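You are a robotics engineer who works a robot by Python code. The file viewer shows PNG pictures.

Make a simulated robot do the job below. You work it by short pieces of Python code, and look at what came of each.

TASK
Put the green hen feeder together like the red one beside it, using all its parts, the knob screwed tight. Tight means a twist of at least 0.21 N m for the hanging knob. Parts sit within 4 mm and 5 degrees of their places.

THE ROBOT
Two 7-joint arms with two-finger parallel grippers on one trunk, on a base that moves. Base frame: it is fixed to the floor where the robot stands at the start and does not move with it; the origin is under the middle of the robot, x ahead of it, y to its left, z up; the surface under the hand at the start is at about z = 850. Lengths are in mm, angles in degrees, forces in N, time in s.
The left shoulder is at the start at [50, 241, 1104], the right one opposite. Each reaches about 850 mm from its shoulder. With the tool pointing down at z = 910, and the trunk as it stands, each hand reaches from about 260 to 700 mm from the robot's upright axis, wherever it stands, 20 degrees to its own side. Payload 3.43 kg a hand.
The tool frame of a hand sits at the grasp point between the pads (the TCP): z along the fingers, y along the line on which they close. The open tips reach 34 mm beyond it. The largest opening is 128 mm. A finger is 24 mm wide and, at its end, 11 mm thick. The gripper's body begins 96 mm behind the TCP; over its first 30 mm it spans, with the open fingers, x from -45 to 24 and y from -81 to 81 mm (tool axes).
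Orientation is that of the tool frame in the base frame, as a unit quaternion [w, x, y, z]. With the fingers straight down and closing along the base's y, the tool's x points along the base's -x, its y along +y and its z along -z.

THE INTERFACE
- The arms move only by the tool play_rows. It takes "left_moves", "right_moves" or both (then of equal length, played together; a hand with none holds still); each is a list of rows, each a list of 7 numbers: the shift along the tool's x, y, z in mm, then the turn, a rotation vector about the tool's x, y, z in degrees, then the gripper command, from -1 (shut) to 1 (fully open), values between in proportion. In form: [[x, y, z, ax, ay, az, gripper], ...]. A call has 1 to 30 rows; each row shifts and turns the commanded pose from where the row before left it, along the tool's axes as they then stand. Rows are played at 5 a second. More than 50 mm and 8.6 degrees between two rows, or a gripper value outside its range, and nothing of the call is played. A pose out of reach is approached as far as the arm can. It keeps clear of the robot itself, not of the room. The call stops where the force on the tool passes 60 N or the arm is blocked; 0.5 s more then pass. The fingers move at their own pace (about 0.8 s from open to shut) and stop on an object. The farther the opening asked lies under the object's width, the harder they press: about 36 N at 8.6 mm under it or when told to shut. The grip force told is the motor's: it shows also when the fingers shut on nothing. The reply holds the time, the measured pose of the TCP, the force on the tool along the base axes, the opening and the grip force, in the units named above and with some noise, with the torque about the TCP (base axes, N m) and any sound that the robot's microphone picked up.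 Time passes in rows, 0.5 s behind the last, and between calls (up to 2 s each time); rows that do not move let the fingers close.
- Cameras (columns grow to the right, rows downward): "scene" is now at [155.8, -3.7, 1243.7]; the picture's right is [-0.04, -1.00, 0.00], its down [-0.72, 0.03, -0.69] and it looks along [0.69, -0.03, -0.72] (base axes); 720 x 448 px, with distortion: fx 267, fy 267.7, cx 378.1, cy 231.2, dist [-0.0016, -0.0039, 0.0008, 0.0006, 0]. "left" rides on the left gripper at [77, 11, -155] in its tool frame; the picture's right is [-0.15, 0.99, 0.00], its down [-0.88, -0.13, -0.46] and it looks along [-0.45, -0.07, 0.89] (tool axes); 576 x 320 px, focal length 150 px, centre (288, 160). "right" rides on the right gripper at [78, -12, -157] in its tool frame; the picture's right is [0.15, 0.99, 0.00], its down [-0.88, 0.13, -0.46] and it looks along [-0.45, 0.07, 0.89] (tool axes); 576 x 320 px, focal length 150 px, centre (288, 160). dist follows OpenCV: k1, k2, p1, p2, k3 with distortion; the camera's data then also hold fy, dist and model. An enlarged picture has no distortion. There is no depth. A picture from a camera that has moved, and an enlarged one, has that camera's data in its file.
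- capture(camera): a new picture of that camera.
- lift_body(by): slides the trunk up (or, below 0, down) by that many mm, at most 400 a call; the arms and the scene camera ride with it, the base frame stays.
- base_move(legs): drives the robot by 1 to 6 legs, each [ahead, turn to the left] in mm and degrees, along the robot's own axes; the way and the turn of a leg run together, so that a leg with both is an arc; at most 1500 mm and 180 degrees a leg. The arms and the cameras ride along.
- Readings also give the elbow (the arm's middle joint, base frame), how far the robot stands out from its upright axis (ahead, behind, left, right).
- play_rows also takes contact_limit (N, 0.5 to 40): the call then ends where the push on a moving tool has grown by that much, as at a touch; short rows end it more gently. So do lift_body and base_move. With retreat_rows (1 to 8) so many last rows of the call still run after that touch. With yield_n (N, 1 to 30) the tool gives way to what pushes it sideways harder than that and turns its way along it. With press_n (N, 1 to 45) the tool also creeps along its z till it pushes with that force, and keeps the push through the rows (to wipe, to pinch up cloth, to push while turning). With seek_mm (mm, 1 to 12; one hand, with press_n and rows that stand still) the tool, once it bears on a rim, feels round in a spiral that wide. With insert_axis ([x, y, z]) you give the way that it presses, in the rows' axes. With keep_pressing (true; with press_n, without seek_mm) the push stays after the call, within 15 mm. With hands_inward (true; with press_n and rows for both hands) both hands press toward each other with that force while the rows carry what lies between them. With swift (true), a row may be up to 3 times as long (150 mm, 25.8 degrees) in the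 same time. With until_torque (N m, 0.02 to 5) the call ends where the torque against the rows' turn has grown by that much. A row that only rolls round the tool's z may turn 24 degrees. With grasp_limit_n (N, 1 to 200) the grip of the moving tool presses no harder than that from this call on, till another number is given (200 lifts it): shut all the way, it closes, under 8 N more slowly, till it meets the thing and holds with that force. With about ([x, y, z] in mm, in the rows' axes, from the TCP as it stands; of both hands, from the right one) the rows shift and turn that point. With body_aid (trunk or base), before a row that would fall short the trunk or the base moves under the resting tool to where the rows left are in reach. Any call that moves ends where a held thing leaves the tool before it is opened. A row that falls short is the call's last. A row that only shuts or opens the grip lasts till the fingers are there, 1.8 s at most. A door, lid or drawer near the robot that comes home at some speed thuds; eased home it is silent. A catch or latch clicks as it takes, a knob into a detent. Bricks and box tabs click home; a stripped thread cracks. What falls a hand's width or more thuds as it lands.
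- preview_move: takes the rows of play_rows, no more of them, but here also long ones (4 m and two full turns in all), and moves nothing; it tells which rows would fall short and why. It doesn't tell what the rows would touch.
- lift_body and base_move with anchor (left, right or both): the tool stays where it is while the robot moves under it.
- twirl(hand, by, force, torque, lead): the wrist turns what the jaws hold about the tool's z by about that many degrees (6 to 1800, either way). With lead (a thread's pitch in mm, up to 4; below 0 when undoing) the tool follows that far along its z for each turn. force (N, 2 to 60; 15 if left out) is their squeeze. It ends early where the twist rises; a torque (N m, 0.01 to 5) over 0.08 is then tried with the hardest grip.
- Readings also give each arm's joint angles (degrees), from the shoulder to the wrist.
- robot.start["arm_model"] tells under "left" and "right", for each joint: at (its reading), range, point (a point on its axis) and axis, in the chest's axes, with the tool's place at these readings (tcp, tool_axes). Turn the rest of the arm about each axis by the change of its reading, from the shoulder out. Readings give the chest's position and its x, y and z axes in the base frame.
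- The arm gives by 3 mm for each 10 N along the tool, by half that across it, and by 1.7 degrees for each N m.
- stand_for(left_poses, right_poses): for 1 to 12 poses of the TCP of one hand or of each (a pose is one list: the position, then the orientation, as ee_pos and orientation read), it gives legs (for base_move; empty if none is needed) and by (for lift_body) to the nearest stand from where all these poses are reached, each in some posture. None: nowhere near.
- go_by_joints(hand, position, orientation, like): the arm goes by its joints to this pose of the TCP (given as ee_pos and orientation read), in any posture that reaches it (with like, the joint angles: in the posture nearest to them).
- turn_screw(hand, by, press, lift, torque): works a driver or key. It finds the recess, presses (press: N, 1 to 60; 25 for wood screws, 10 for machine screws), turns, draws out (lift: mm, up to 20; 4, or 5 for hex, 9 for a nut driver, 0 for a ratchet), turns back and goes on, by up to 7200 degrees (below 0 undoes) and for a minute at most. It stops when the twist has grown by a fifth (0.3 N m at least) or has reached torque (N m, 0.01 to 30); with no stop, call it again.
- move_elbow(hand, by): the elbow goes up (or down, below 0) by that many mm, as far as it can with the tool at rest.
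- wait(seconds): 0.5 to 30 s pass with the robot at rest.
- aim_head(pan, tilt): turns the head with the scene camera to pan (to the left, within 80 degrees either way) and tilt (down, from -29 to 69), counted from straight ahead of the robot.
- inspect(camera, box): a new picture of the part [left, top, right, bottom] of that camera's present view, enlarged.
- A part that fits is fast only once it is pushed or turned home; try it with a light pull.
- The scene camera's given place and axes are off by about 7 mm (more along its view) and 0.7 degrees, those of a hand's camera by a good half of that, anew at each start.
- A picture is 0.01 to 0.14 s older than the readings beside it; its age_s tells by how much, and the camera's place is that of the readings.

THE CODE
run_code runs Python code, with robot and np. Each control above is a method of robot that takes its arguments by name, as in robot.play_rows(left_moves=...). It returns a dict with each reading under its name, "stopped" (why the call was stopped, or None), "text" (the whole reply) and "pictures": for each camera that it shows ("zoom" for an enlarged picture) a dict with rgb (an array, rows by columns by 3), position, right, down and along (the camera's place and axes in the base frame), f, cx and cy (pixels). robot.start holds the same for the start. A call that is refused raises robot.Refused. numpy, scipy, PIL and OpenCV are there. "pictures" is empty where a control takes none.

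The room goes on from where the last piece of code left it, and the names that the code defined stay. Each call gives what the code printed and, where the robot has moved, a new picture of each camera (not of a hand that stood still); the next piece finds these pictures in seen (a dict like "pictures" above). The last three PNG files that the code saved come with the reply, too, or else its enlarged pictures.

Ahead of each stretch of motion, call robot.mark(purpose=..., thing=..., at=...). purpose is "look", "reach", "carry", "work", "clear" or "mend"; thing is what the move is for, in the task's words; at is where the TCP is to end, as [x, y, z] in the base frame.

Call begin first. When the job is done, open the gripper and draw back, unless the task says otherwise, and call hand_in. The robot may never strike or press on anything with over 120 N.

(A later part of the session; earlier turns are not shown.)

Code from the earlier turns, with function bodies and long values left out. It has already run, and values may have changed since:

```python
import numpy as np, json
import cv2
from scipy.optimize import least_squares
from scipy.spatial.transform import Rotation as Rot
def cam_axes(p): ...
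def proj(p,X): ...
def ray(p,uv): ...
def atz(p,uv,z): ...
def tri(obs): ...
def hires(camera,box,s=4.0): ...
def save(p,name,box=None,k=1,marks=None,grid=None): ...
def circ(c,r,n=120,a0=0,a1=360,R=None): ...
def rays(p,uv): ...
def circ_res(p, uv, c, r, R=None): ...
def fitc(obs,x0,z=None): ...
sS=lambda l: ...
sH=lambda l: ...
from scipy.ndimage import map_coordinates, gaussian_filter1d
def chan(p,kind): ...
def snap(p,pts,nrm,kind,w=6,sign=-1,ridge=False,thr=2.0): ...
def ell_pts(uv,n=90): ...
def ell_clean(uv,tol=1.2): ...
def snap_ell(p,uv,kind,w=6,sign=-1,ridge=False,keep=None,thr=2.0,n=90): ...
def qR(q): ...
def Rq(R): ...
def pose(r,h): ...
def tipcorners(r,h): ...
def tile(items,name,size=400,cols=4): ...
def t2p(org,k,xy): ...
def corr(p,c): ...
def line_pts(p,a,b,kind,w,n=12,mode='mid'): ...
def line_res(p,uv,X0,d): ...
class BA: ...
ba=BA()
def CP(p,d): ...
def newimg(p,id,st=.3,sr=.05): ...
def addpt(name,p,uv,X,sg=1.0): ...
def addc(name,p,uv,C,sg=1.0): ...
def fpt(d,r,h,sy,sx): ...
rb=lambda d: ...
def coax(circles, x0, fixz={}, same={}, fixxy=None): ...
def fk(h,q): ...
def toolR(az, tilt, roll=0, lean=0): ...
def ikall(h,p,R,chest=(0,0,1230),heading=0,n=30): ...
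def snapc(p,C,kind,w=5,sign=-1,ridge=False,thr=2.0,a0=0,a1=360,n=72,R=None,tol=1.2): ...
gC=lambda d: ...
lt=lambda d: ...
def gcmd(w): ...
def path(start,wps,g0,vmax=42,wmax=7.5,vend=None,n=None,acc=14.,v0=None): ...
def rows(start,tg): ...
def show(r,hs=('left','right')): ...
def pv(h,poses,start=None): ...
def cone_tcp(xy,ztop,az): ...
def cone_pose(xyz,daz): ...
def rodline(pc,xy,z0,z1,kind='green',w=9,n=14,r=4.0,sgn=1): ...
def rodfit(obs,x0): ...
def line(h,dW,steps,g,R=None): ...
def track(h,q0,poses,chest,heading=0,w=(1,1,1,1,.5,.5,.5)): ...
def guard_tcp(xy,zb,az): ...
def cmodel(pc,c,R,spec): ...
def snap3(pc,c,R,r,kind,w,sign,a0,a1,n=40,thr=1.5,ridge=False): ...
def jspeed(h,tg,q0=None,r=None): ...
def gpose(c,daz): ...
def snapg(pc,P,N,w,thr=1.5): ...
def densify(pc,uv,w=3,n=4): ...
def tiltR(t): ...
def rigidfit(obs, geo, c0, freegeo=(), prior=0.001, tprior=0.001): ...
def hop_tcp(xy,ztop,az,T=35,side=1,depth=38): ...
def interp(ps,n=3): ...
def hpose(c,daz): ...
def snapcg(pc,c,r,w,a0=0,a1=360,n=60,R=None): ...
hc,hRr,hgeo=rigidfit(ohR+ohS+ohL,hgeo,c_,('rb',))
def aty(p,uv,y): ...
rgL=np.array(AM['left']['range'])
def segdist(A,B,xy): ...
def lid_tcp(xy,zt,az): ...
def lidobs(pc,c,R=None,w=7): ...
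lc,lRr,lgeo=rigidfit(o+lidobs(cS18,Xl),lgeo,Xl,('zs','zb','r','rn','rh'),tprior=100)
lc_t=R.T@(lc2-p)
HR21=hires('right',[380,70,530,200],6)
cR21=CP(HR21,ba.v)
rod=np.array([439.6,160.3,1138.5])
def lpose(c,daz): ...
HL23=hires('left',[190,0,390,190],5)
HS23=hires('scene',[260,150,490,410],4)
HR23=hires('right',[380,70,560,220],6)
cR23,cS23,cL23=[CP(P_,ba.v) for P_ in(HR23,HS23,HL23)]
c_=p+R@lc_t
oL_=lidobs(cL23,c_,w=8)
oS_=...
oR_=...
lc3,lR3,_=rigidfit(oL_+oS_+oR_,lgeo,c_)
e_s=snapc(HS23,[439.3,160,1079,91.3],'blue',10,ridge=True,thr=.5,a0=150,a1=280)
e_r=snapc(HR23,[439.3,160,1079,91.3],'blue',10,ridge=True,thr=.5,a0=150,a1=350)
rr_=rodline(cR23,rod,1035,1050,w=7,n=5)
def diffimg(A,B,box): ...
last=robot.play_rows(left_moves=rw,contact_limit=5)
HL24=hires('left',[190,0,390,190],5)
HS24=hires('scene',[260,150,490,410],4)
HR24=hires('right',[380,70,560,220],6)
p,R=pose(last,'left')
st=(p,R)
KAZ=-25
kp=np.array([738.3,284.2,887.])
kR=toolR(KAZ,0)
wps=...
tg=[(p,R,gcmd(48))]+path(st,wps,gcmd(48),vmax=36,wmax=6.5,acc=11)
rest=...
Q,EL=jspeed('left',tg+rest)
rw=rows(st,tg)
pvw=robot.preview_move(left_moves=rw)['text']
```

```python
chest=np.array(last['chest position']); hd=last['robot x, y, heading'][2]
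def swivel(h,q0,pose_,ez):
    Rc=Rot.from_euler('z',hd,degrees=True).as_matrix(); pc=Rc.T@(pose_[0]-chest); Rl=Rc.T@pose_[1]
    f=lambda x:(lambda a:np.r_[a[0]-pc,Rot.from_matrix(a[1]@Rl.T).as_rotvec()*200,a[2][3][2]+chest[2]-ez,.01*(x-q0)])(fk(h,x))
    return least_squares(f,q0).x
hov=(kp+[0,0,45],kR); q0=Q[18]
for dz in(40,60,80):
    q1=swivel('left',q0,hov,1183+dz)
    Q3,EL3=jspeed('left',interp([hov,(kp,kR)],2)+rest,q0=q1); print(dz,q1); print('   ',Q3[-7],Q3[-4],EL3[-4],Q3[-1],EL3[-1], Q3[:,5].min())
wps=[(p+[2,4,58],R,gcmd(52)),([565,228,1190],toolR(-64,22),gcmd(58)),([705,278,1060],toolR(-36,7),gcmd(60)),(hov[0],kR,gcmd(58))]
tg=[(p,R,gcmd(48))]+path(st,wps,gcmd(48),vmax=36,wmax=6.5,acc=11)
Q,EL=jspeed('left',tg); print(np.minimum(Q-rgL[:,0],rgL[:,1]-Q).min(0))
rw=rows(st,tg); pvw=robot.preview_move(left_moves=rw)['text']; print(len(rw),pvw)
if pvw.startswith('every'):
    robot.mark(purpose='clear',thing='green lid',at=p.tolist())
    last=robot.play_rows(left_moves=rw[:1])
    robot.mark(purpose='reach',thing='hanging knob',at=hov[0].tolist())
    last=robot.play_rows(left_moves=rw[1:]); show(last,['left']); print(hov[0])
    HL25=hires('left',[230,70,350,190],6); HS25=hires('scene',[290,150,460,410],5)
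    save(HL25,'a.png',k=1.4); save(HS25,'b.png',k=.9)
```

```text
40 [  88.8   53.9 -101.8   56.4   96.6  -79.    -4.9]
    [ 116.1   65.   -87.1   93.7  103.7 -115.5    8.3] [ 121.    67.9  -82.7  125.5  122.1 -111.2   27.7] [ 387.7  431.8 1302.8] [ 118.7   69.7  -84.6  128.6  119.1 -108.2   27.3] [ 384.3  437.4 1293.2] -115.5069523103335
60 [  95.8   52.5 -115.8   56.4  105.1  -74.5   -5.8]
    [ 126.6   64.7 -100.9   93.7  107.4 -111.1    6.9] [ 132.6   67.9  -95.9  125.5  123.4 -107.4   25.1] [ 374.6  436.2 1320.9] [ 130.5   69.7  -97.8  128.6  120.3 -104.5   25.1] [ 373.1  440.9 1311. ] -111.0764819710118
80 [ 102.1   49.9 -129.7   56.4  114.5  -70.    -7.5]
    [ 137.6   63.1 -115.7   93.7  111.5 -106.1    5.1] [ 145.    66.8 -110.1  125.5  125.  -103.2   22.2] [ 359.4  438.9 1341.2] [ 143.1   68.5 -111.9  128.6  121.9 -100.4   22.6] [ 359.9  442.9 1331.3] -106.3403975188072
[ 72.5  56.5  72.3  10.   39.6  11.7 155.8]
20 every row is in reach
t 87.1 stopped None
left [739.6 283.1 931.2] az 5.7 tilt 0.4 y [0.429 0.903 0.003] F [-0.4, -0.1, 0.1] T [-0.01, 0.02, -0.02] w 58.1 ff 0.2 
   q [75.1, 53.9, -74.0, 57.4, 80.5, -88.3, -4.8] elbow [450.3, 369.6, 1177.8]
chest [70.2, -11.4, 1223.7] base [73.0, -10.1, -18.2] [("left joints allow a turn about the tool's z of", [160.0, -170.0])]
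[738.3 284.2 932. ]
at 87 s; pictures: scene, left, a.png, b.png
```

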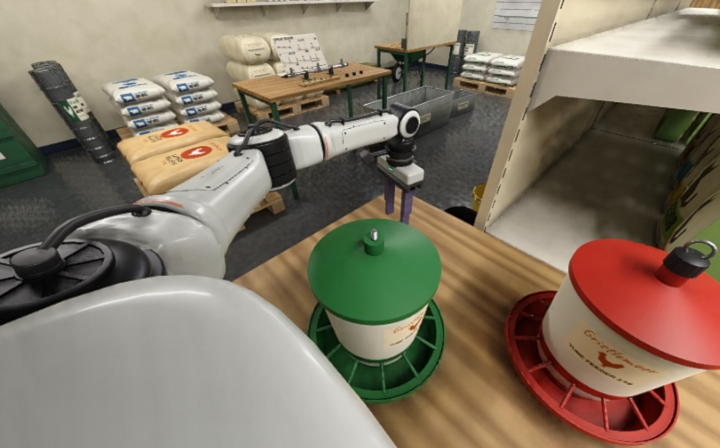

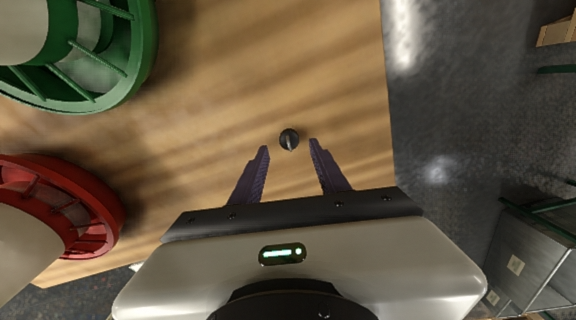

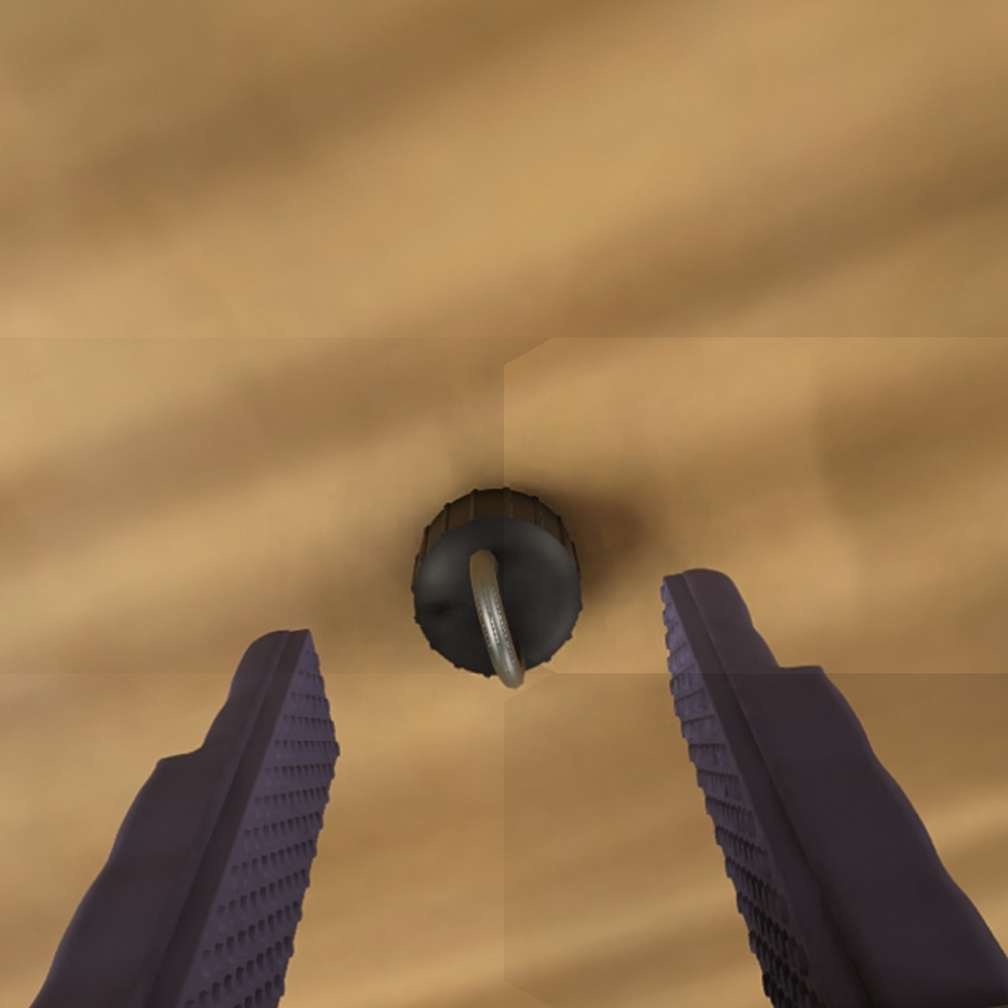

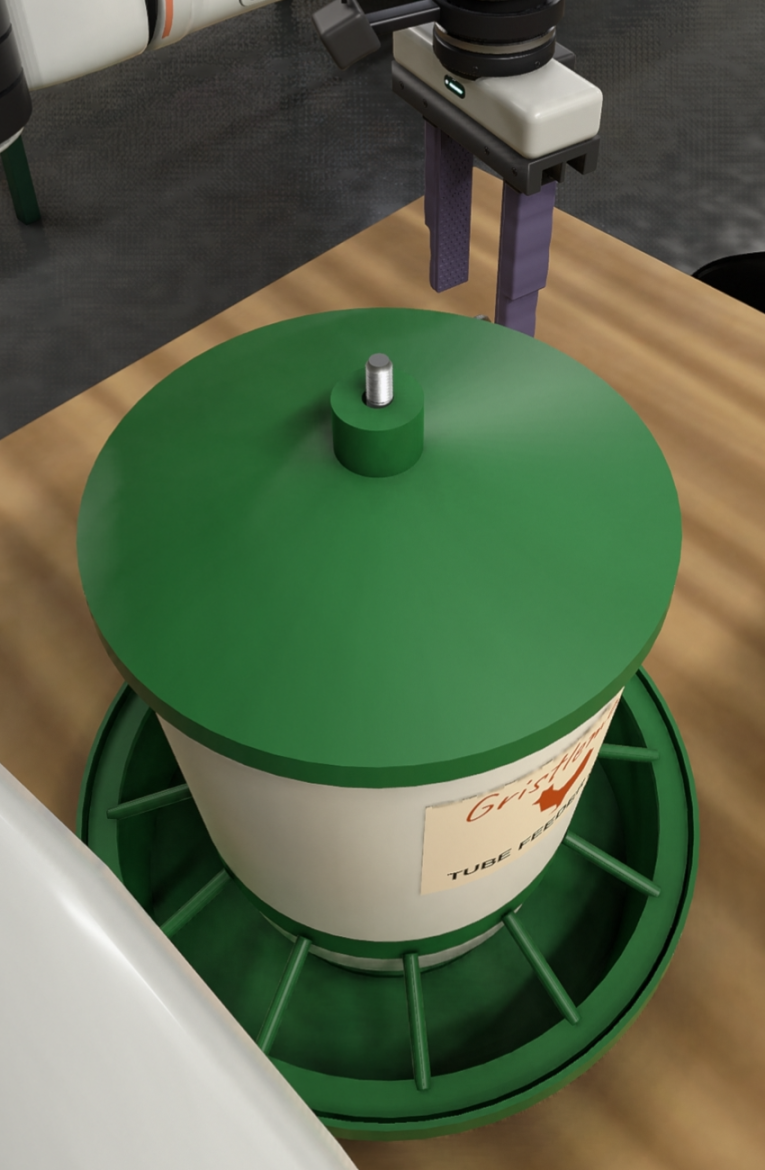

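```python
newimg(HS25,'S25',.5,.08); cS25=CP(HS25,ba.v)
lc4,lR4,_=rigidfit(lidobs(cS25,[439.3,160.2,1125],w=8)[:2]+lidobs(cS25,[439.3,160.2,1125],w=8)[3:],lgeo,[439.3,160.2,1125])
p,R=pose(last,'left')
robot.mark(purpose='reach',thing='hanging knob',at=p.tolist())
last=robot.move_elbow(hand='left',by=85); show(last,['left'])
HL26=hires('left',[255,110,325,170],6); newimg(HL26,'L26',.5,.08); cL26=CP(HL26,ba.v)
kgeo=dict(z0=0,zb=-19.,r=15.8)
def knobobs(pc,c,w=6):
    c=np.array(c,float); v=pc['position']-c; a=np.degrees(np.arctan2(v[1],v[0]))
    return [(pc,snapcg(pc,c,kgeo['r'],w,0,360,72),'z0','r'),(pc,snapcg(pc,c+[0,0,kgeo['zb']],kgeo['r'],w,a-55,a+55,24),'zb','r')]
o=knobobs(cL26,[738.3,284.2,869],8); print([len(x[1]) for x in o])
save(HL26,'a.png',k=3,marks=[(x[1],(255,0,0)) for x in o])
```

```text
c [439.0, 161.14, 1124.17] tilt [-0.09, 0.1] {} med 0.13
t 89.1 stopped None
left [739.6 283.1 931.2] az 5.7 tilt 0.4 y [0.429 0.903 0.003] F [0.2, 0.5, 0.0] T [-0.01, 0.04, 0.01] w 58.1 ff 0.0 
   q [105.8, 49.1, -134.4, 57.6, 117.4, -69.5, -7.9] elbow [462.3, 351.8, 1262.4]
chest [69.8, -10.9, 1217.9] base [73.0, -10.1, -18.2] []
[66, 24]
at 89 s; pictures: scene, a.png
```

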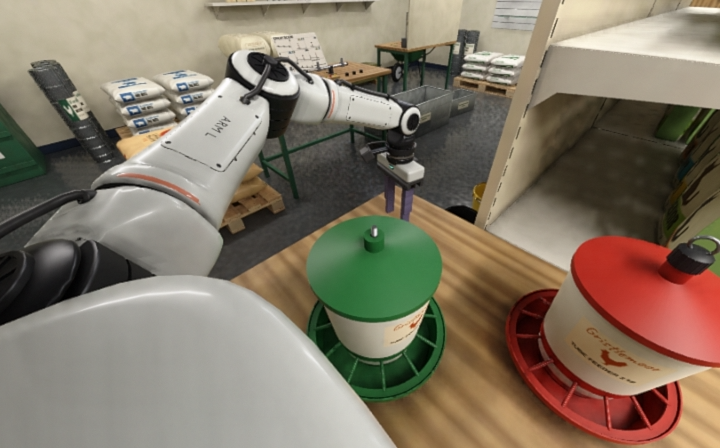

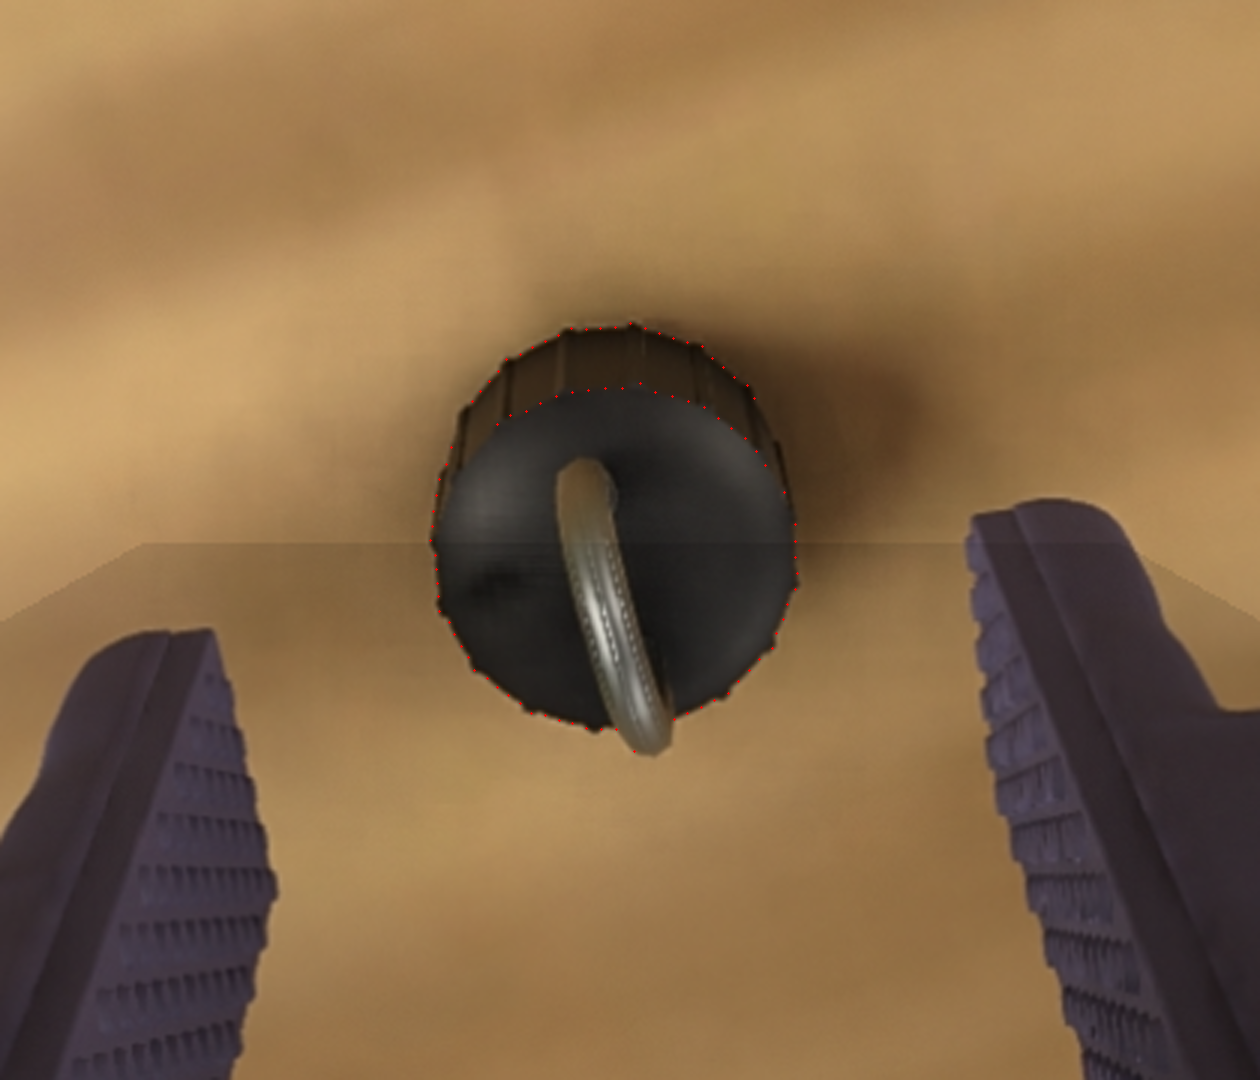

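```python
xy,d=coax({'top':([(cL26,o[0][1])],869,15.8),'bot':([(cL26,o[1][1])],850,15.8)},[738.3,284.2],fixz={'bot':850.},same={'bot':'top'})
kgeo.update(r=d['top'][1],zb=850-d['top'][0])
p,R=pose(last,'left'); print(R.T@(np.array([*xy,850])-p))
kp=np.array([*xy,887.5]); kR=toolR(-25.3,0)
tg=path((p,R),[(kp+[0,0,25],kR,gcmd(52)),(kp,kR,gcmd(46))],gcmd(58),vmax=16,acc=8); rw=rows((p,R),tg); print(len(rw),robot.preview_move(left_moves=rw)['text'])
robot.mark(purpose='reach',thing='hanging knob',at=kp.tolist())
last=robot.play_rows(left_moves=rw); show(last,['left']); print(kp)
HL27=hires('left',[250,120,330,190],6); newimg(HL27,'L27',.5,.08); cL27=CP(HL27,ba.v)
o=knobobs(cL27,[*xy,d['top'][0]],8); xy2,d2=coax({'top':([(cL27,o[0][1])],869,15.8),'bot':([(cL27,o[1][1])],850,15.8)},xy,fixz={'bot':850.},same={'bot':'top'})
kc,_,_=rigidfit(o,kgeo,[*xy2,869],tprior=100)
p,R=pose(last,'left'); print(R.T@(np.array([*xy2,850])-p),R.T@(kc+[0,0,kgeo['zb']]-p))
save(HL27,'a.png',k=2.5,marks=[(x[1],(255,0,0)) for x in o]+[(proj(cL27,[p+R[:,2]*z for z in range(-10,40,5)]),(0,255,255))])
```

```text
xy [738.1 285.4] {'top': [869.2, 16.2], 'bot': [850.0, 16.2]} rms 1.36
[ 2.8  1.2 81.2]
5 every row is in reach
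t 91.5 stopped None
left [738.8 285.4 887.4] az 141.0 tilt 0.3 y [0.422 0.907 0.001] F [-0.8, 0.2, -0.3] T [0.0, 0.0, 0.02] w 46.1 ff 0.1 
   q [95.6, 50.0, -124.1, 54.4, 111.4, -68.8, -7.5] elbow [464.2, 352.9, 1227.4]
chest [70.0, -11.1, 1216.4] base [73.0, -10.1, -18.2] [("left joints allow a turn about the tool's z of", [160.0, -180.0])]
[738.1 285.4 887.5]
xy [739.1 284.1] {'top': [868.3, 16.4], 'bot': [850.0, 16.4]} rms 2.09
c [739.27, 284.17, 868.64] tilt [0.0, 0.0] {} med 0.52
[-1.  -1.  37.4] [-1.1 -1.  37.9]
at 92 s; pictures: scene, left, a.png
```

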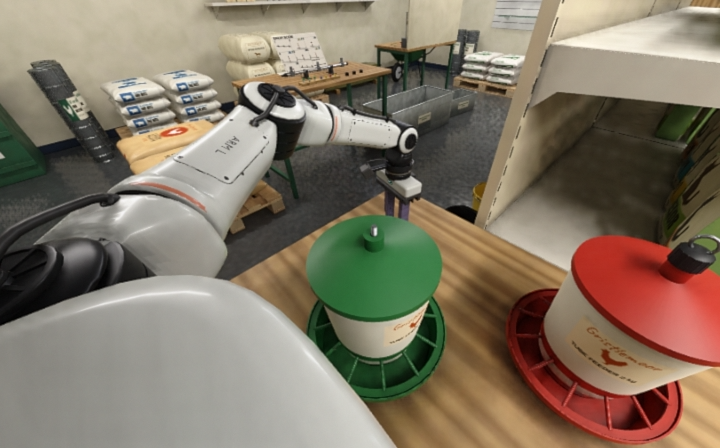

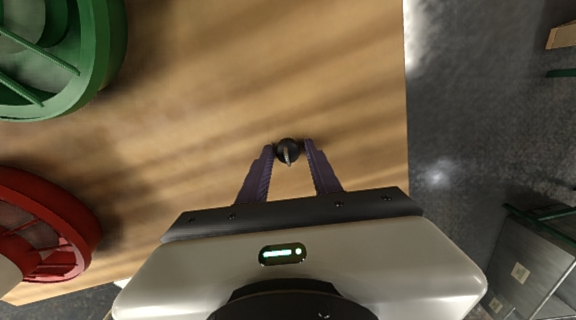

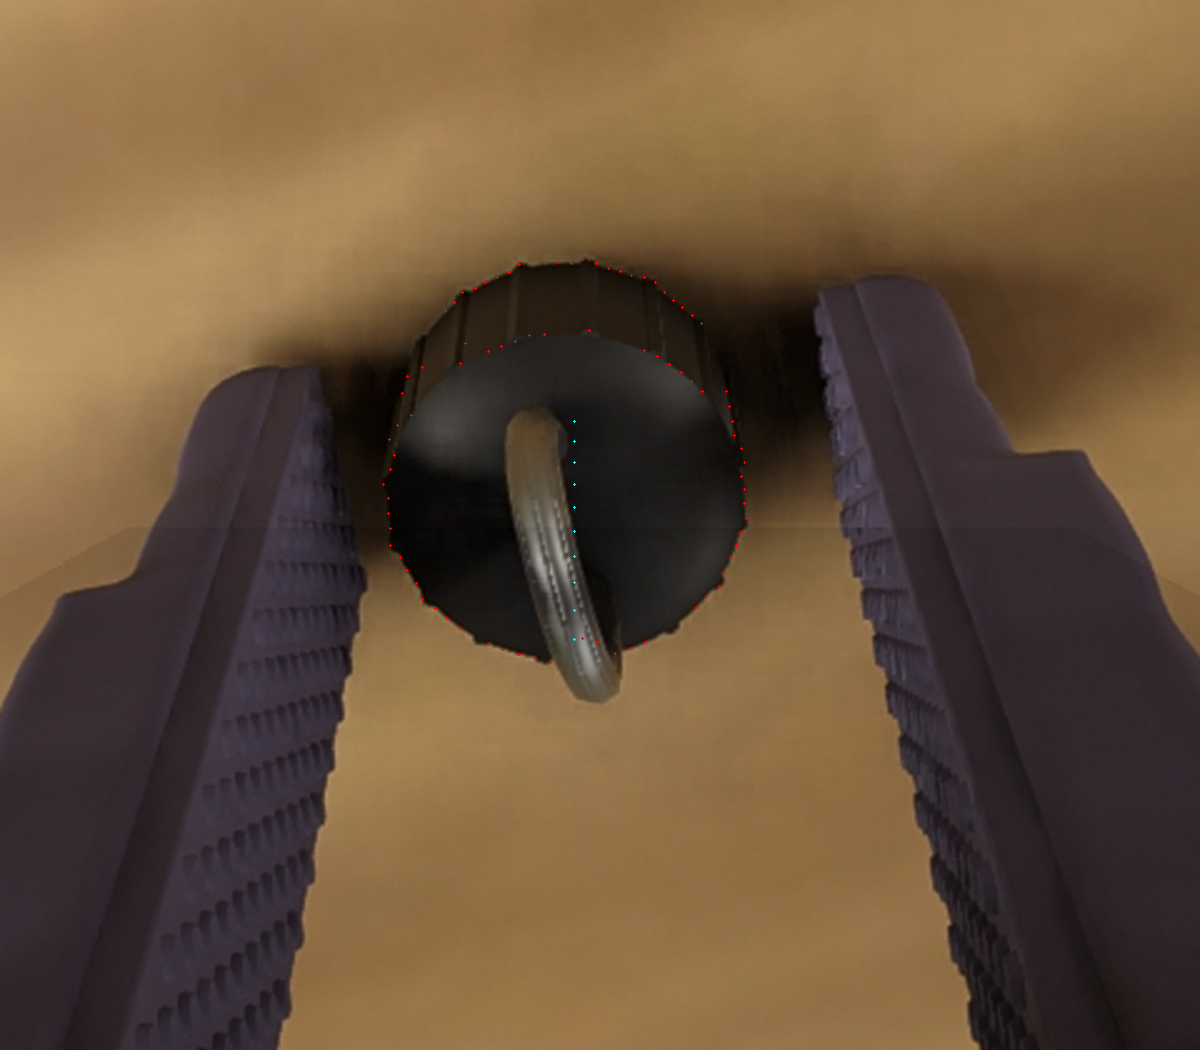

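```python
robot.mark(purpose='reach',thing='hanging knob',at=(p+R@[-1,-1,0]).tolist())
last=robot.play_rows(left_moves=[[-1.0,-1.0,0.3,0,0,0,gcmd(37)],[0,0,0,0,0,0,-1]]); show(last,['left'])
HL28=hires('left',[250,120,330,190],6); newimg(HL28,'L28',.5,.08); cL28=CP(HL28,ba.v); p,R=pose(last,'left')
o=knobobs(cL28,p+R@[0,0,18.3],6); kc,_,_=rigidfit(o,kgeo,p+R@[0,0,18.3],tprior=100); kb_t=R.T@(kc+[0,0,kgeo['zb']]-p); print(kb_t)
save(HL28,'a.png',k=2.5,marks=[(x[1],(255,0,0)) for x in o]+[(proj(cL28,[p+R[:,2]*z for z in range(-10,40,5)]),(0,255,255))])
st=(p,R); RK0=R.copy()
def kpose(c,az):
    Q=toolR(az,0); return np.array(c,float)-Q@kb_t,Q
wps=[(*kpose([737,284,900],-25),-1),(*kpose([705,274,1050],-30),-1),(*kpose([585,224,1150],-42),-1),(*kpose([rod[0],rod[1],1148],-55),-1)]
tg=path(st,wps,-1,vmax=34,wmax=6,acc=11)
Q,EL=jspeed('left',tg); print(len(tg),np.minimum(Q-rgL[:,0],rgL[:,1]-Q).min(0),np.abs(np.diff(Q,axis=0)).max(0))
for (a,b,c),q,e in zip(tg,Q[1:],EL): c_=a+b@kb_t; print(c_,round(np.hypot(*(c_[:2]-rod[:2]))),q,e)
rw=rows(st,tg); print(robot.preview_move(left_moves=rw)['text'])
```

```text
t 92.6 stopped None
left [738.8 284.9 887.4] az 141.0 tilt 0.3 y [0.42  0.908 0.001] F [0.5, 1.0, 0.2] T [0.0, 0.01, 0.04] w 30.7 ff 35.9 
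   q [95.6, 49.9, -124.0, 54.5, 111.3, -68.8, -7.2] elbow [464.6, 351.6, 1228.1]
chest [70.1, -11.1, 1216.4] base [73.0, -10.1, -18.2] [("left joints allow a turn about the tool's z of", [160.0, -180.0])]
c [739.29, 285.35, 867.37] tilt [0.0, 0.0] {} med 0.58
[-0.4  0.6 39.2]
20 [ 28.8  72.9  23.   20.5  37.6   5.1 148.3] [3.8 1.8 1.6 7.2 3.  4.2 3.4]
[739.1 285.1 859.2] 325 [  97.1   50.6 -123.7   55.5  110.6  -70.    -6.7] [ 463.4  354.5 1231.2]
[738.3 284.6 880.4] 323 [  99.7   51.7 -123.1   57.4  109.5  -72.4   -5.9] [ 459.5  360.  1240.3]
[736.1 283.6 911.2] 321 [ 103.4   53.  -122.1   59.5  108.2  -76.1   -4.9] [ 454.2  366.5 1252.4]
[732.2 282.3 943.9] 317 [ 107.2   54.2 -121.    61.6  107.   -80.2   -4.3] [ 448.4  372.5 1264.2]
[726.5 280.6 976.3] 311 [ 110.8   55.2 -119.7   63.5  106.1  -84.4   -4. ] [ 442.5  377.8 1275.1]
[ 719.   278.4 1008.2] 303 [ 114.4   56.  -118.4   65.3  105.4  -88.6   -3.9] [ 436.5  382.5 1285.3]
[ 709.2  275.4 1039.5] 293 [ 117.8   56.7 -117.    67.3  104.9  -92.8   -3.8] [ 430.2  387.  1294.7]
[ 695.   270.3 1068.7] 278 [ 121.3   57.7 -115.5   70.3  104.7  -96.9   -3.2] [ 422.8  392.5 1302.9]
[ 675.9  262.6 1094.3] 257 [ 124.6   59.  -114.    74.6  104.9 -100.6   -1.8] [ 414.4  399.4 1309.2]
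[ 653.6  253.3 1116.7] 233 [ 127.7   60.3 -112.4   79.4  105.7 -104.     0.1] [ 406.1  406.1 1314.1]
[ 628.7  242.7 1135.3] 206 [ 130.5   61.6 -110.8   84.6  107.2 -106.9    2.5] [ 398.2  412.5 1317.5]
[ 600.8  230.7 1147.8] 176 [ 132.9   63.  -109.3   90.6  109.3 -109.1    5.3] [ 390.4  419.2 1318.8]
[ 570.7  217.9 1150. ] 143 [ 134.7   64.8 -108.2   97.8  111.7 -109.8    8.6] [ 382.9  426.7 1316.8]
[ 540.4  204.8 1149.9] 110 [ 136.2   66.2 -107.1  104.6  114.5 -109.9   12. ] [ 376.9  432.3 1315.3]
[ 511.9  192.3 1149.7] 79 [ 137.6   66.9 -106.   110.5  117.5 -109.6   15.3] [ 372.6  435.6 1315.4]
[ 488.   181.8 1149.3] 53 [ 138.8   67.1 -105.   115.1  120.2 -109.1   18.1] [ 370.1  436.9 1317. ]
[ 468.8  173.3 1148.9] 32 [ 139.7   67.  -104.2  118.6  122.6 -108.4   20.3] [ 368.7  437.  1319.3]
[ 454.3  166.9 1148.5] 16 [ 140.4   66.7 -103.6  121.1  124.5 -107.7   22. ] [ 367.9  436.4 1321.7]
[ 444.6  162.5 1148.2] 5 [ 140.9   66.4 -103.1  122.7  125.8 -107.2   23.1] [ 367.6  435.8 1323.7]
[ 439.6  160.3 1148. ] 0 [ 141.2   66.2 -102.8  123.5  126.4 -106.8   23.7] [ 367.5  435.3 1324.9]
every row is in reach
at 93 s; pictures: scene, left, a.png
```

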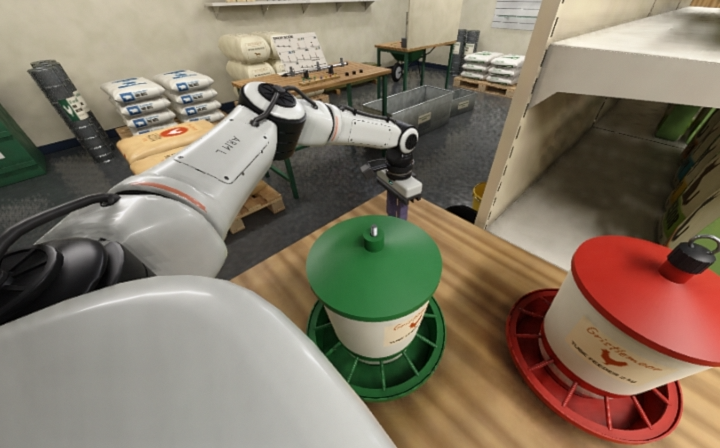

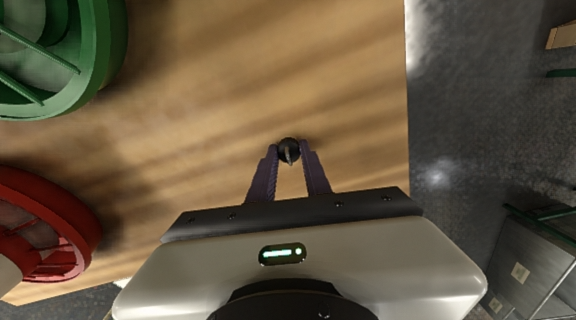

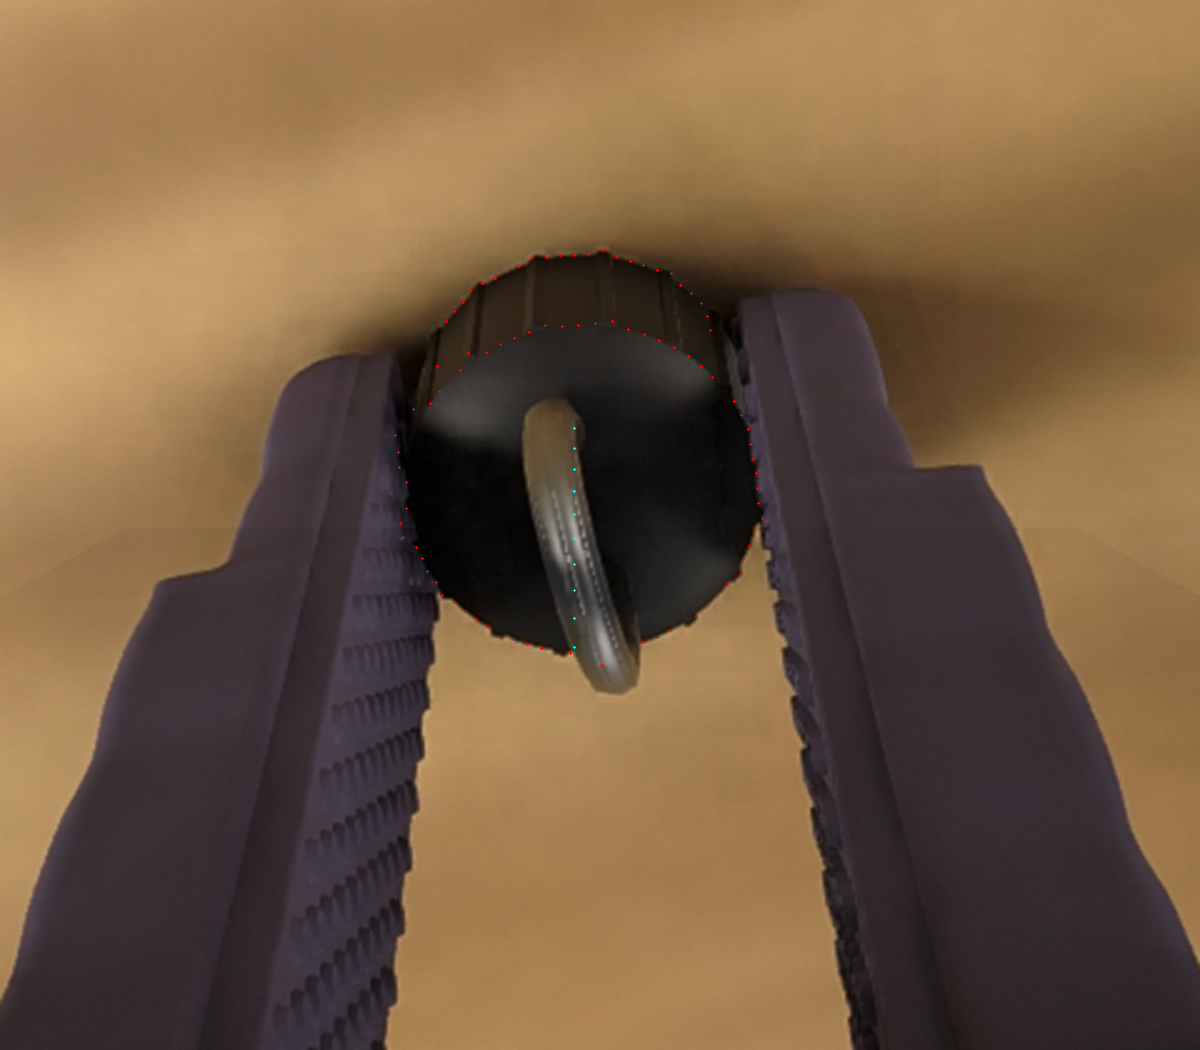

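```python
kb_t=np.array([0,0,37.6])
def kpose(c,az,t=0):
    Q=toolR(az,t); return np.array(c,float)-Q@kb_t,Q
wps=[(*kpose([737,284,900],-25),-1),(*kpose([705,274,1055],-30,5),-1),(*kpose([585,224,1160],-42,9),-1),(*kpose([rod[0],rod[1],1151],-52),-1)]
tg=path(st,wps,-1,vmax=34,wmax=6,acc=10)
Q,EL=jspeed('left',tg); mg=np.minimum(Q-rgL[:,0],rgL[:,1]-Q).min(0); print(len(tg),mg)
rw=rows(st,tg); pvw=robot.preview_move(left_moves=rw)['text']; print(pvw)
if pvw.startswith('every') and mg.min()>5:
    robot.mark(purpose='carry',thing='hanging knob',at=tg[-1][0].tolist())
    last=robot.play_rows(left_moves=rw); show(last,['left']); print(tg[-1][0])
    HL29=hires('left',[200,50,380,190],6); HS29=hires('scene',[335,175,415,275],6); HR29=hires('right',[430,140,500,200],6)
    save(HL29,'a.png'); save(HS29,'b.png',k=2); save(HR29,'c.png',k=3)
```

```text
20 [ 29.2  72.9  23.   20.8  37.6   7.  145.3]
every row is in reach
t 97.0 stopped None
left [ 438.9  163.4 1190. ] az -142.6 tilt 0.3 y [ 0.789  0.614 -0.004] F [-0.5, 0.9, -0.5] T [0.03, -0.01, -0.05] w 30.7 ff 35.4 
   q [147.2, 66.3, -110.5, 123.8, 126.9, -104.5, 24.3] elbow [361.0, 436.1, 1337.9]
chest [69.2, -10.5, 1222.9] base [73.0, -10.1, -18.2] [("left joints allow a turn about the tool's z of", [200.0, -150.0])]
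[ 439.6  160.3 1188.6]
at 97 s; pictures: scene, left, a.png, b.png, c.png
```

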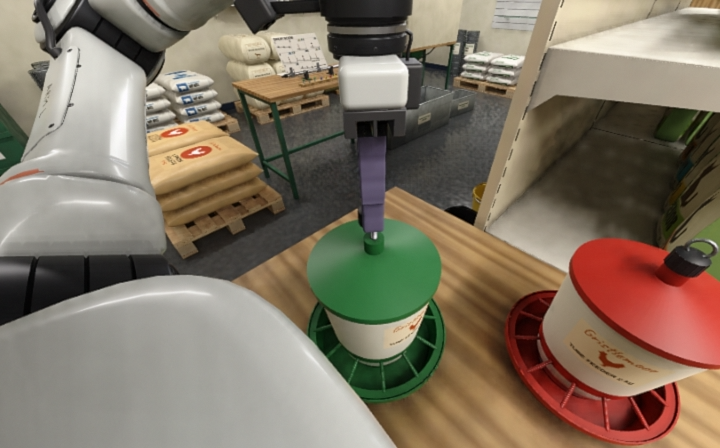

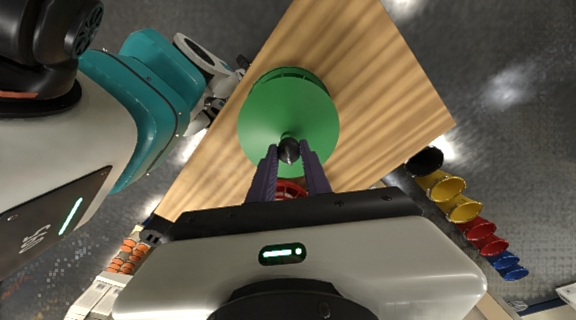

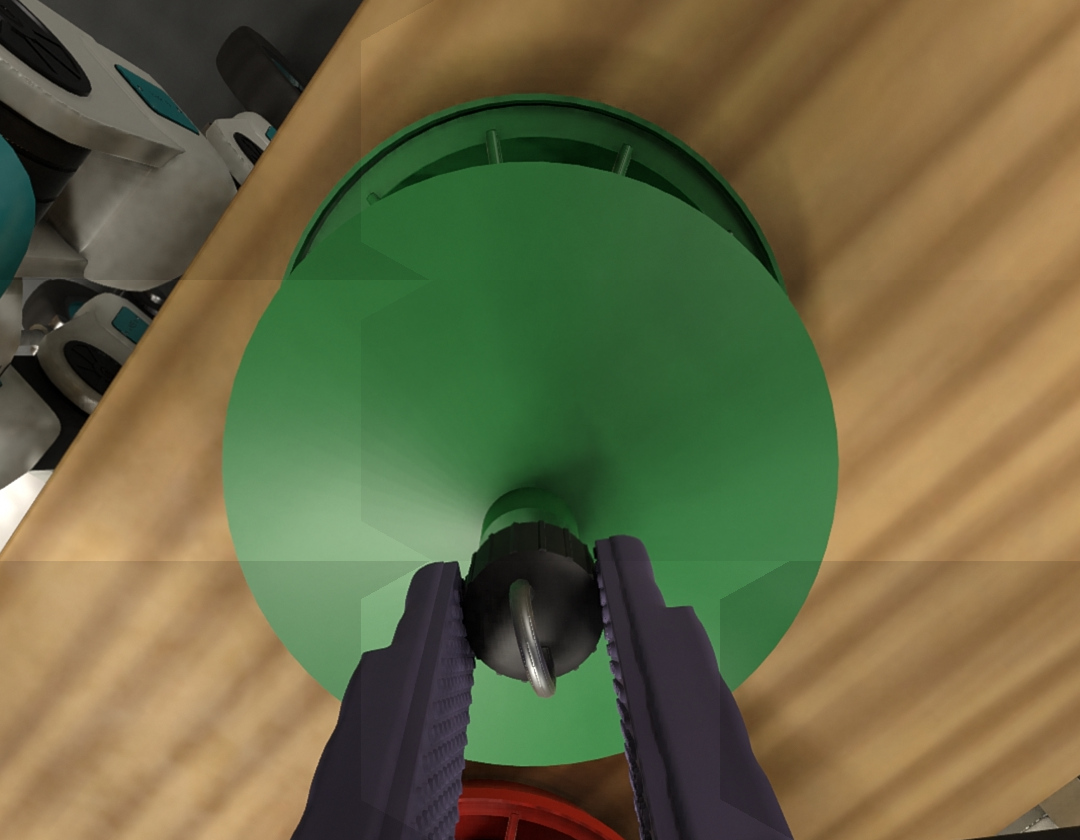

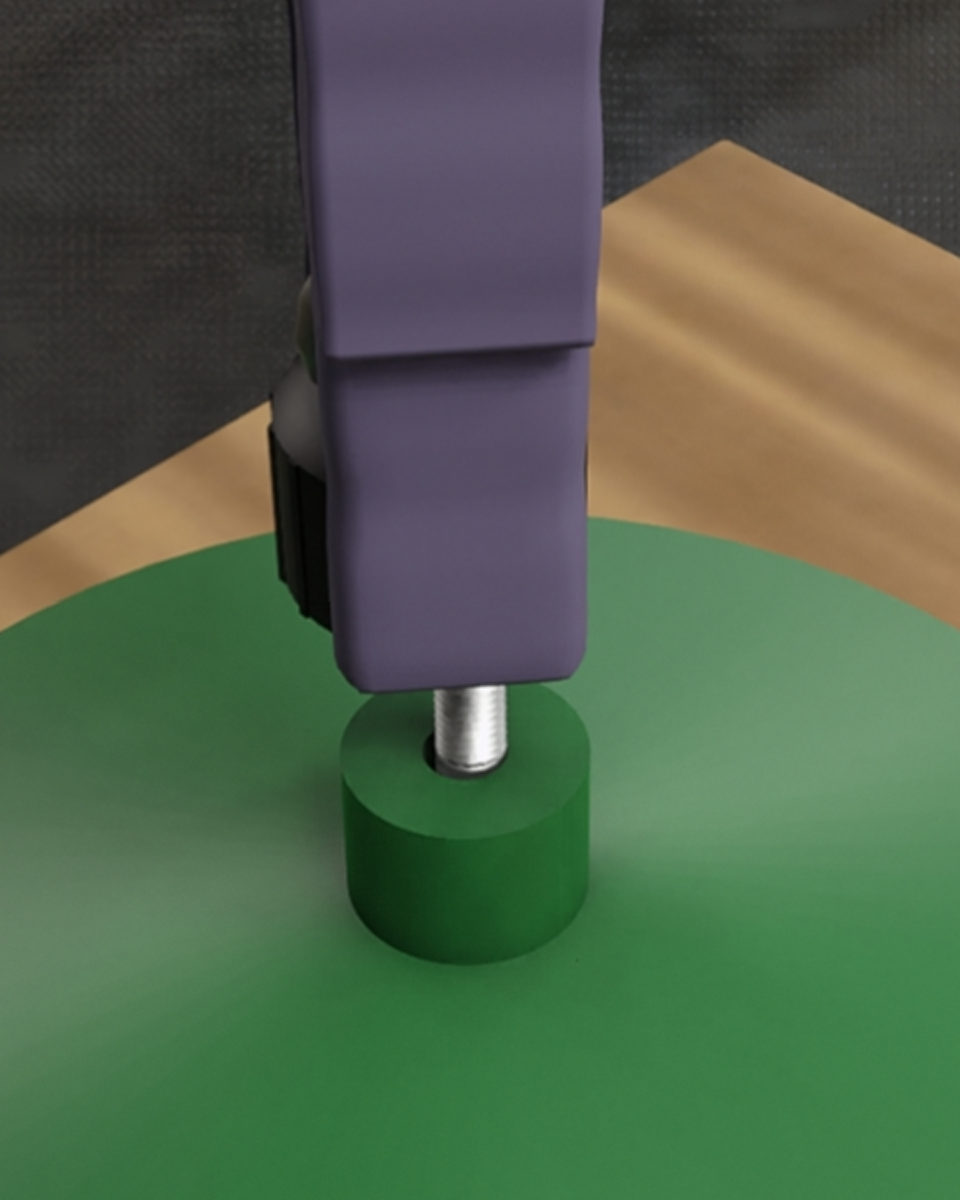

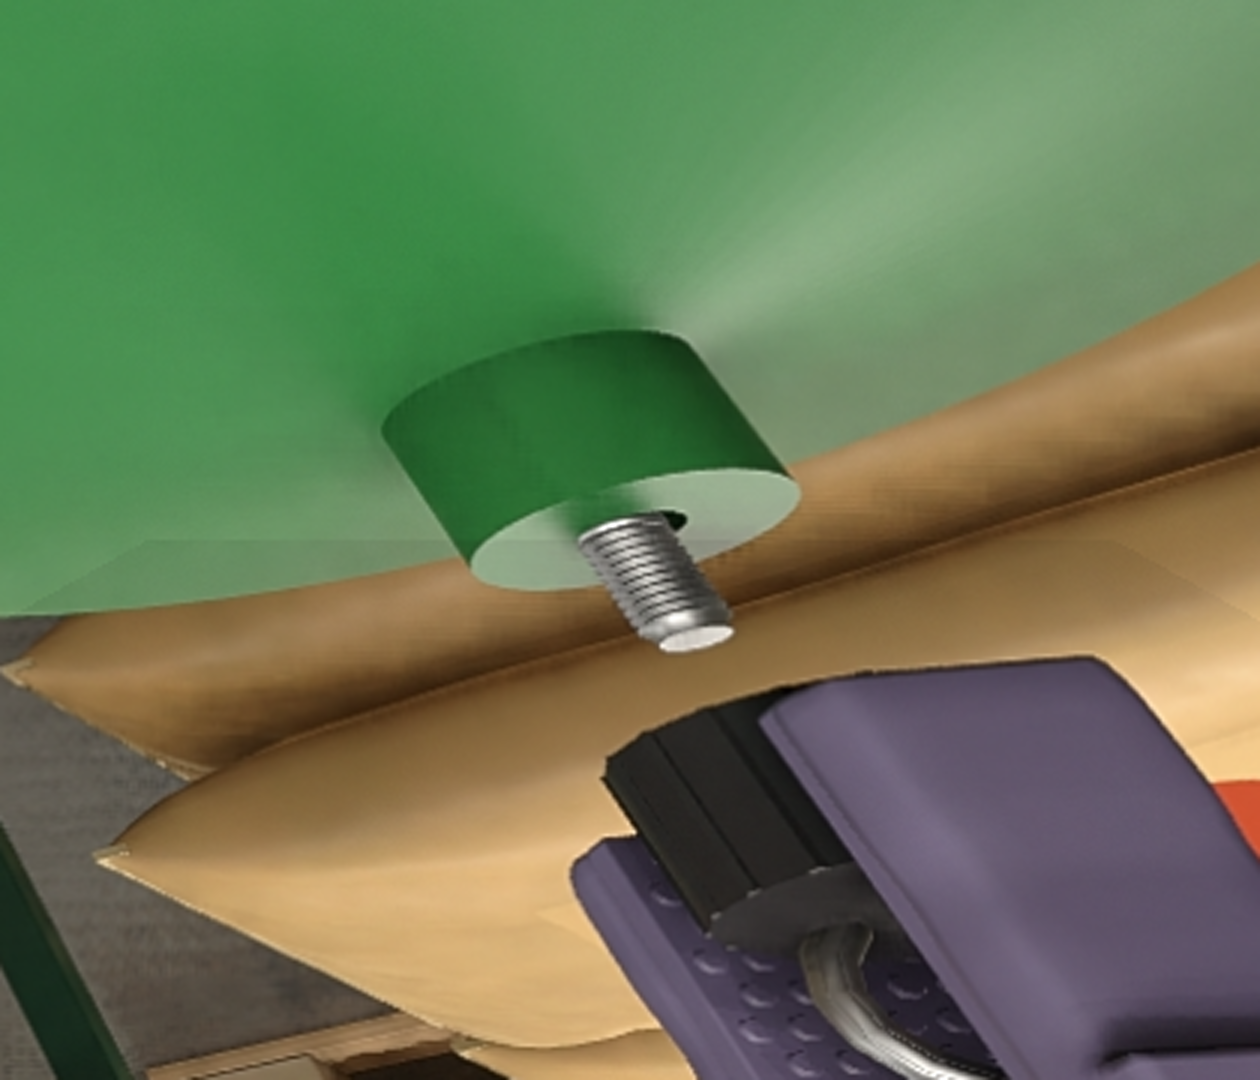

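```python
for P_,i in((HR29,'R29'),(HS29,'S29'),(HL29,'L29')): newimg(P_,i,.5,.08)
cR29,cS29,cL29=[CP(P_,ba.v) for P_ in(HR29,HS29,HL29)]
u=lambda k,*xy:(np.array(xy,float)+.5)/k-.5
def latoff(pc,uv,ref):
    # offset of the ray from the vertical line through ref, to the left as seen from the camera
    d=ray(pc,uv); v=np.array(ref[:2])-pc['position'][:2]; l=np.array([-v[1],v[0]])/np.linalg.norm(v)
    n=np.array([-d[1],d[0]])/np.hypot(d[0],d[1]); return -n@v,l
A=[];b=[]
kS=np.mean([latoff(cS29,u(2,x,y),rod)[0] for x,y in((271,460),(588,460))]); rS=np.mean([latoff(cS29,u(2,x,y),rod)[0] for x,y in((434,715),(507,715))]); lS=latoff(cS29,u(2,434,715),rod)[1]
print('S knob',kS,'rod',rS,lS,'width',np.diff([latoff(cS29,u(2,x,y),rod)[0] for x,y in((271,460),(588,460))]))
kR_=latoff(cR29,u(3,655,857),rod); print('R knob right edge',kR_, 'rod',latoff(cR29,u(3,697,638),rod)[0])
kR2=kR_[0]+16.3; rR=latoff(cR29,u(3,697,638),rod)[0]
p,R=pose(last,'left'); 
o=knobobs(cL29,p+R@[0,0,18.3],6); kc,_,_=rigidfit(o,kgeo,p+R@[0,0,18.3],tprior=100)
lidL,_,_=rigidfit([(cL29,snapcg(cL29,[439,161,1081.5],95.8,10,0,360,90),'zs','r')],lgeo,[439,161,1124.2],tprior=100)
nS=np.mean([latoff(cS29,u(2,x,y),rod)[0] for x,y in((342,760),(591,760))]); nR=latoff(cR29,u(3,636,529),rod)[0]
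print('neck - rod S',nS-rS,'R',nR-rR)
lL=np.array(R[:2,1]); dn=np.linalg.solve([lS,kR_[1]],[nS-rS,nR-rR]); print('neck-rod',dn)
print('knob-lid in L',kc[:2]-lidL[:2])
M=np.array([lS,kR_[1],lL]); rhs=np.array([kS-rS,kR2-rR,(kc[:2]-lidL[:2]+dn)@lL]); sol=np.linalg.lstsq(M,rhs,rcond=None)[0]; print(rhs,sol,M@sol, 'kin',(p+R@kb_t)-rod)
print('tip',tri([(cR29,u(3,697,638)),(cS25,np.array([379,360])/.9)]))
c0=np.array([440.0,160.5,0]); v=cR21['position'][:2]-c0[:2]; v/=np.linalg.norm(v)
zs=np.arange(1125,1138,.02); q=proj(cR21,np.c_[np.tile(c0[:2]+3.8*v,(len(zs),1)),zs]); pr=map_coordinates(chan(HR21,'lum'),[q[:,1],q[:,0]],order=3)
from scipy.signal import find_peaks
pk,_=find_peaks(-gaussian_filter1d(pr,8),prominence=5); print(np.round(zs[pk],2).tolist(),np.diff(zs[pk]).round(2).tolist())
```

```text
S knob 4.0207674500020945 rod 0.3843034363244726 [-0.6  0.8] width [-32.6]
R knob right edge (np.float64(-14.676847986893312), array([-0.9,  0.3])) rod -0.8233425207093452
c [439.45, 163.46, 1170.52] tilt [0.0, 0.0] {} med 0.36
c [439.34, 160.76, 1125.48] tilt [-0.0, 0.0] {} med 0.28
neck - rod S 0.5316904464407504 R 1.233663031743544
neck-rod [-1.4 -0.3]
knob-lid in L [0.1 2.7]
[3.6 2.4 0.4] [-1.7  3.1] [3.5 2.6 0.6] kin [-0.8  3.  13.9]
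tip (array([ 440.3,  160.8, 1138.8]), [0.5, 0.5])
[1125.3, 1126.56, 1127.82, 1129.06, 1130.34, 1131.6, 1132.88, 1134.08, 1135.36, 1136.62] [1.26, 1.26, 1.24, 1.28, 1.26, 1.28, 1.2, 1.28, 1.26]
at 97 s; pictures: none, as the robot has not moved
```

```python
p,R=pose(last,'left'); Rv=toolR(-52,0)
tg=[(p+[1.3,-3.0,-5],Rv,-1),(p+[1.3,-3.0,-10],Rv,-1)]
robot.mark(purpose='carry',thing='hanging knob',at=(p+[1.3,-3,-16]).tolist())
last=robot.play_rows(left_moves=rows((p,R),tg)); show(last,['left'])
def knobpics():
    L=hires('left',[200,50,380,190],6); S=hires('scene',[335,175,415,275],6); Rr=hires('right',[430,140,500,200],6)
    for P_ in(L,S,Rr): P_.update(corr(P_,ba.v[P_['cam']]))
    save(L,'a.png'); save(S,'b.png',k=2); save(Rr,'c.png',k=3); return L,S,Rr
cL30,cS30,cR30=knobpics()
p,R=pose(last,'left')
o=knobobs(cL30,p+R@[0,0,18.3],6); kc,_,_=rigidfit(o,kgeo,p+R@[0,0,18.3],tprior=100)
lidL,_,_=rigidfit([(cL30,snapcg(cL30,[439,161,1081.5],95.8,10,0,360,90),'zs','r')],lgeo,[439,161,1124.2],tprior=100); print('knob-rod by L',kc[:2]-lidL[:2]+dn)
```

```text
t 97.9 stopped None
left [ 441.2  160.8 1180.1] az -26.1 tilt 0.2 y [0.79  0.613 0.002] F [0.2, -0.4, 0.4] T [0.02, 0.01, 0.01] w 30.7 ff 35.8 
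   q [146.1, 66.4, -110.9, 125.2, 125.4, -103.0, 24.9] elbow [357.3, 437.8, 1336.1]
chest [69.1, -10.4, 1222.9] base [73.0, -10.1, -18.2] [("left joints allow a turn about the tool's z of", [200.0, -150.0])]
c [441.61, 160.63, 1159.28] tilt [0.0, 0.0] {} med 0.47
c [440.17, 160.59, 1124.65] tilt [-0.0, -0.0] {} med 0.22
knob-rod by L [ 0.  -0.3]
at 98 s; pictures: scene, left, a.png, b.png, c.png
```

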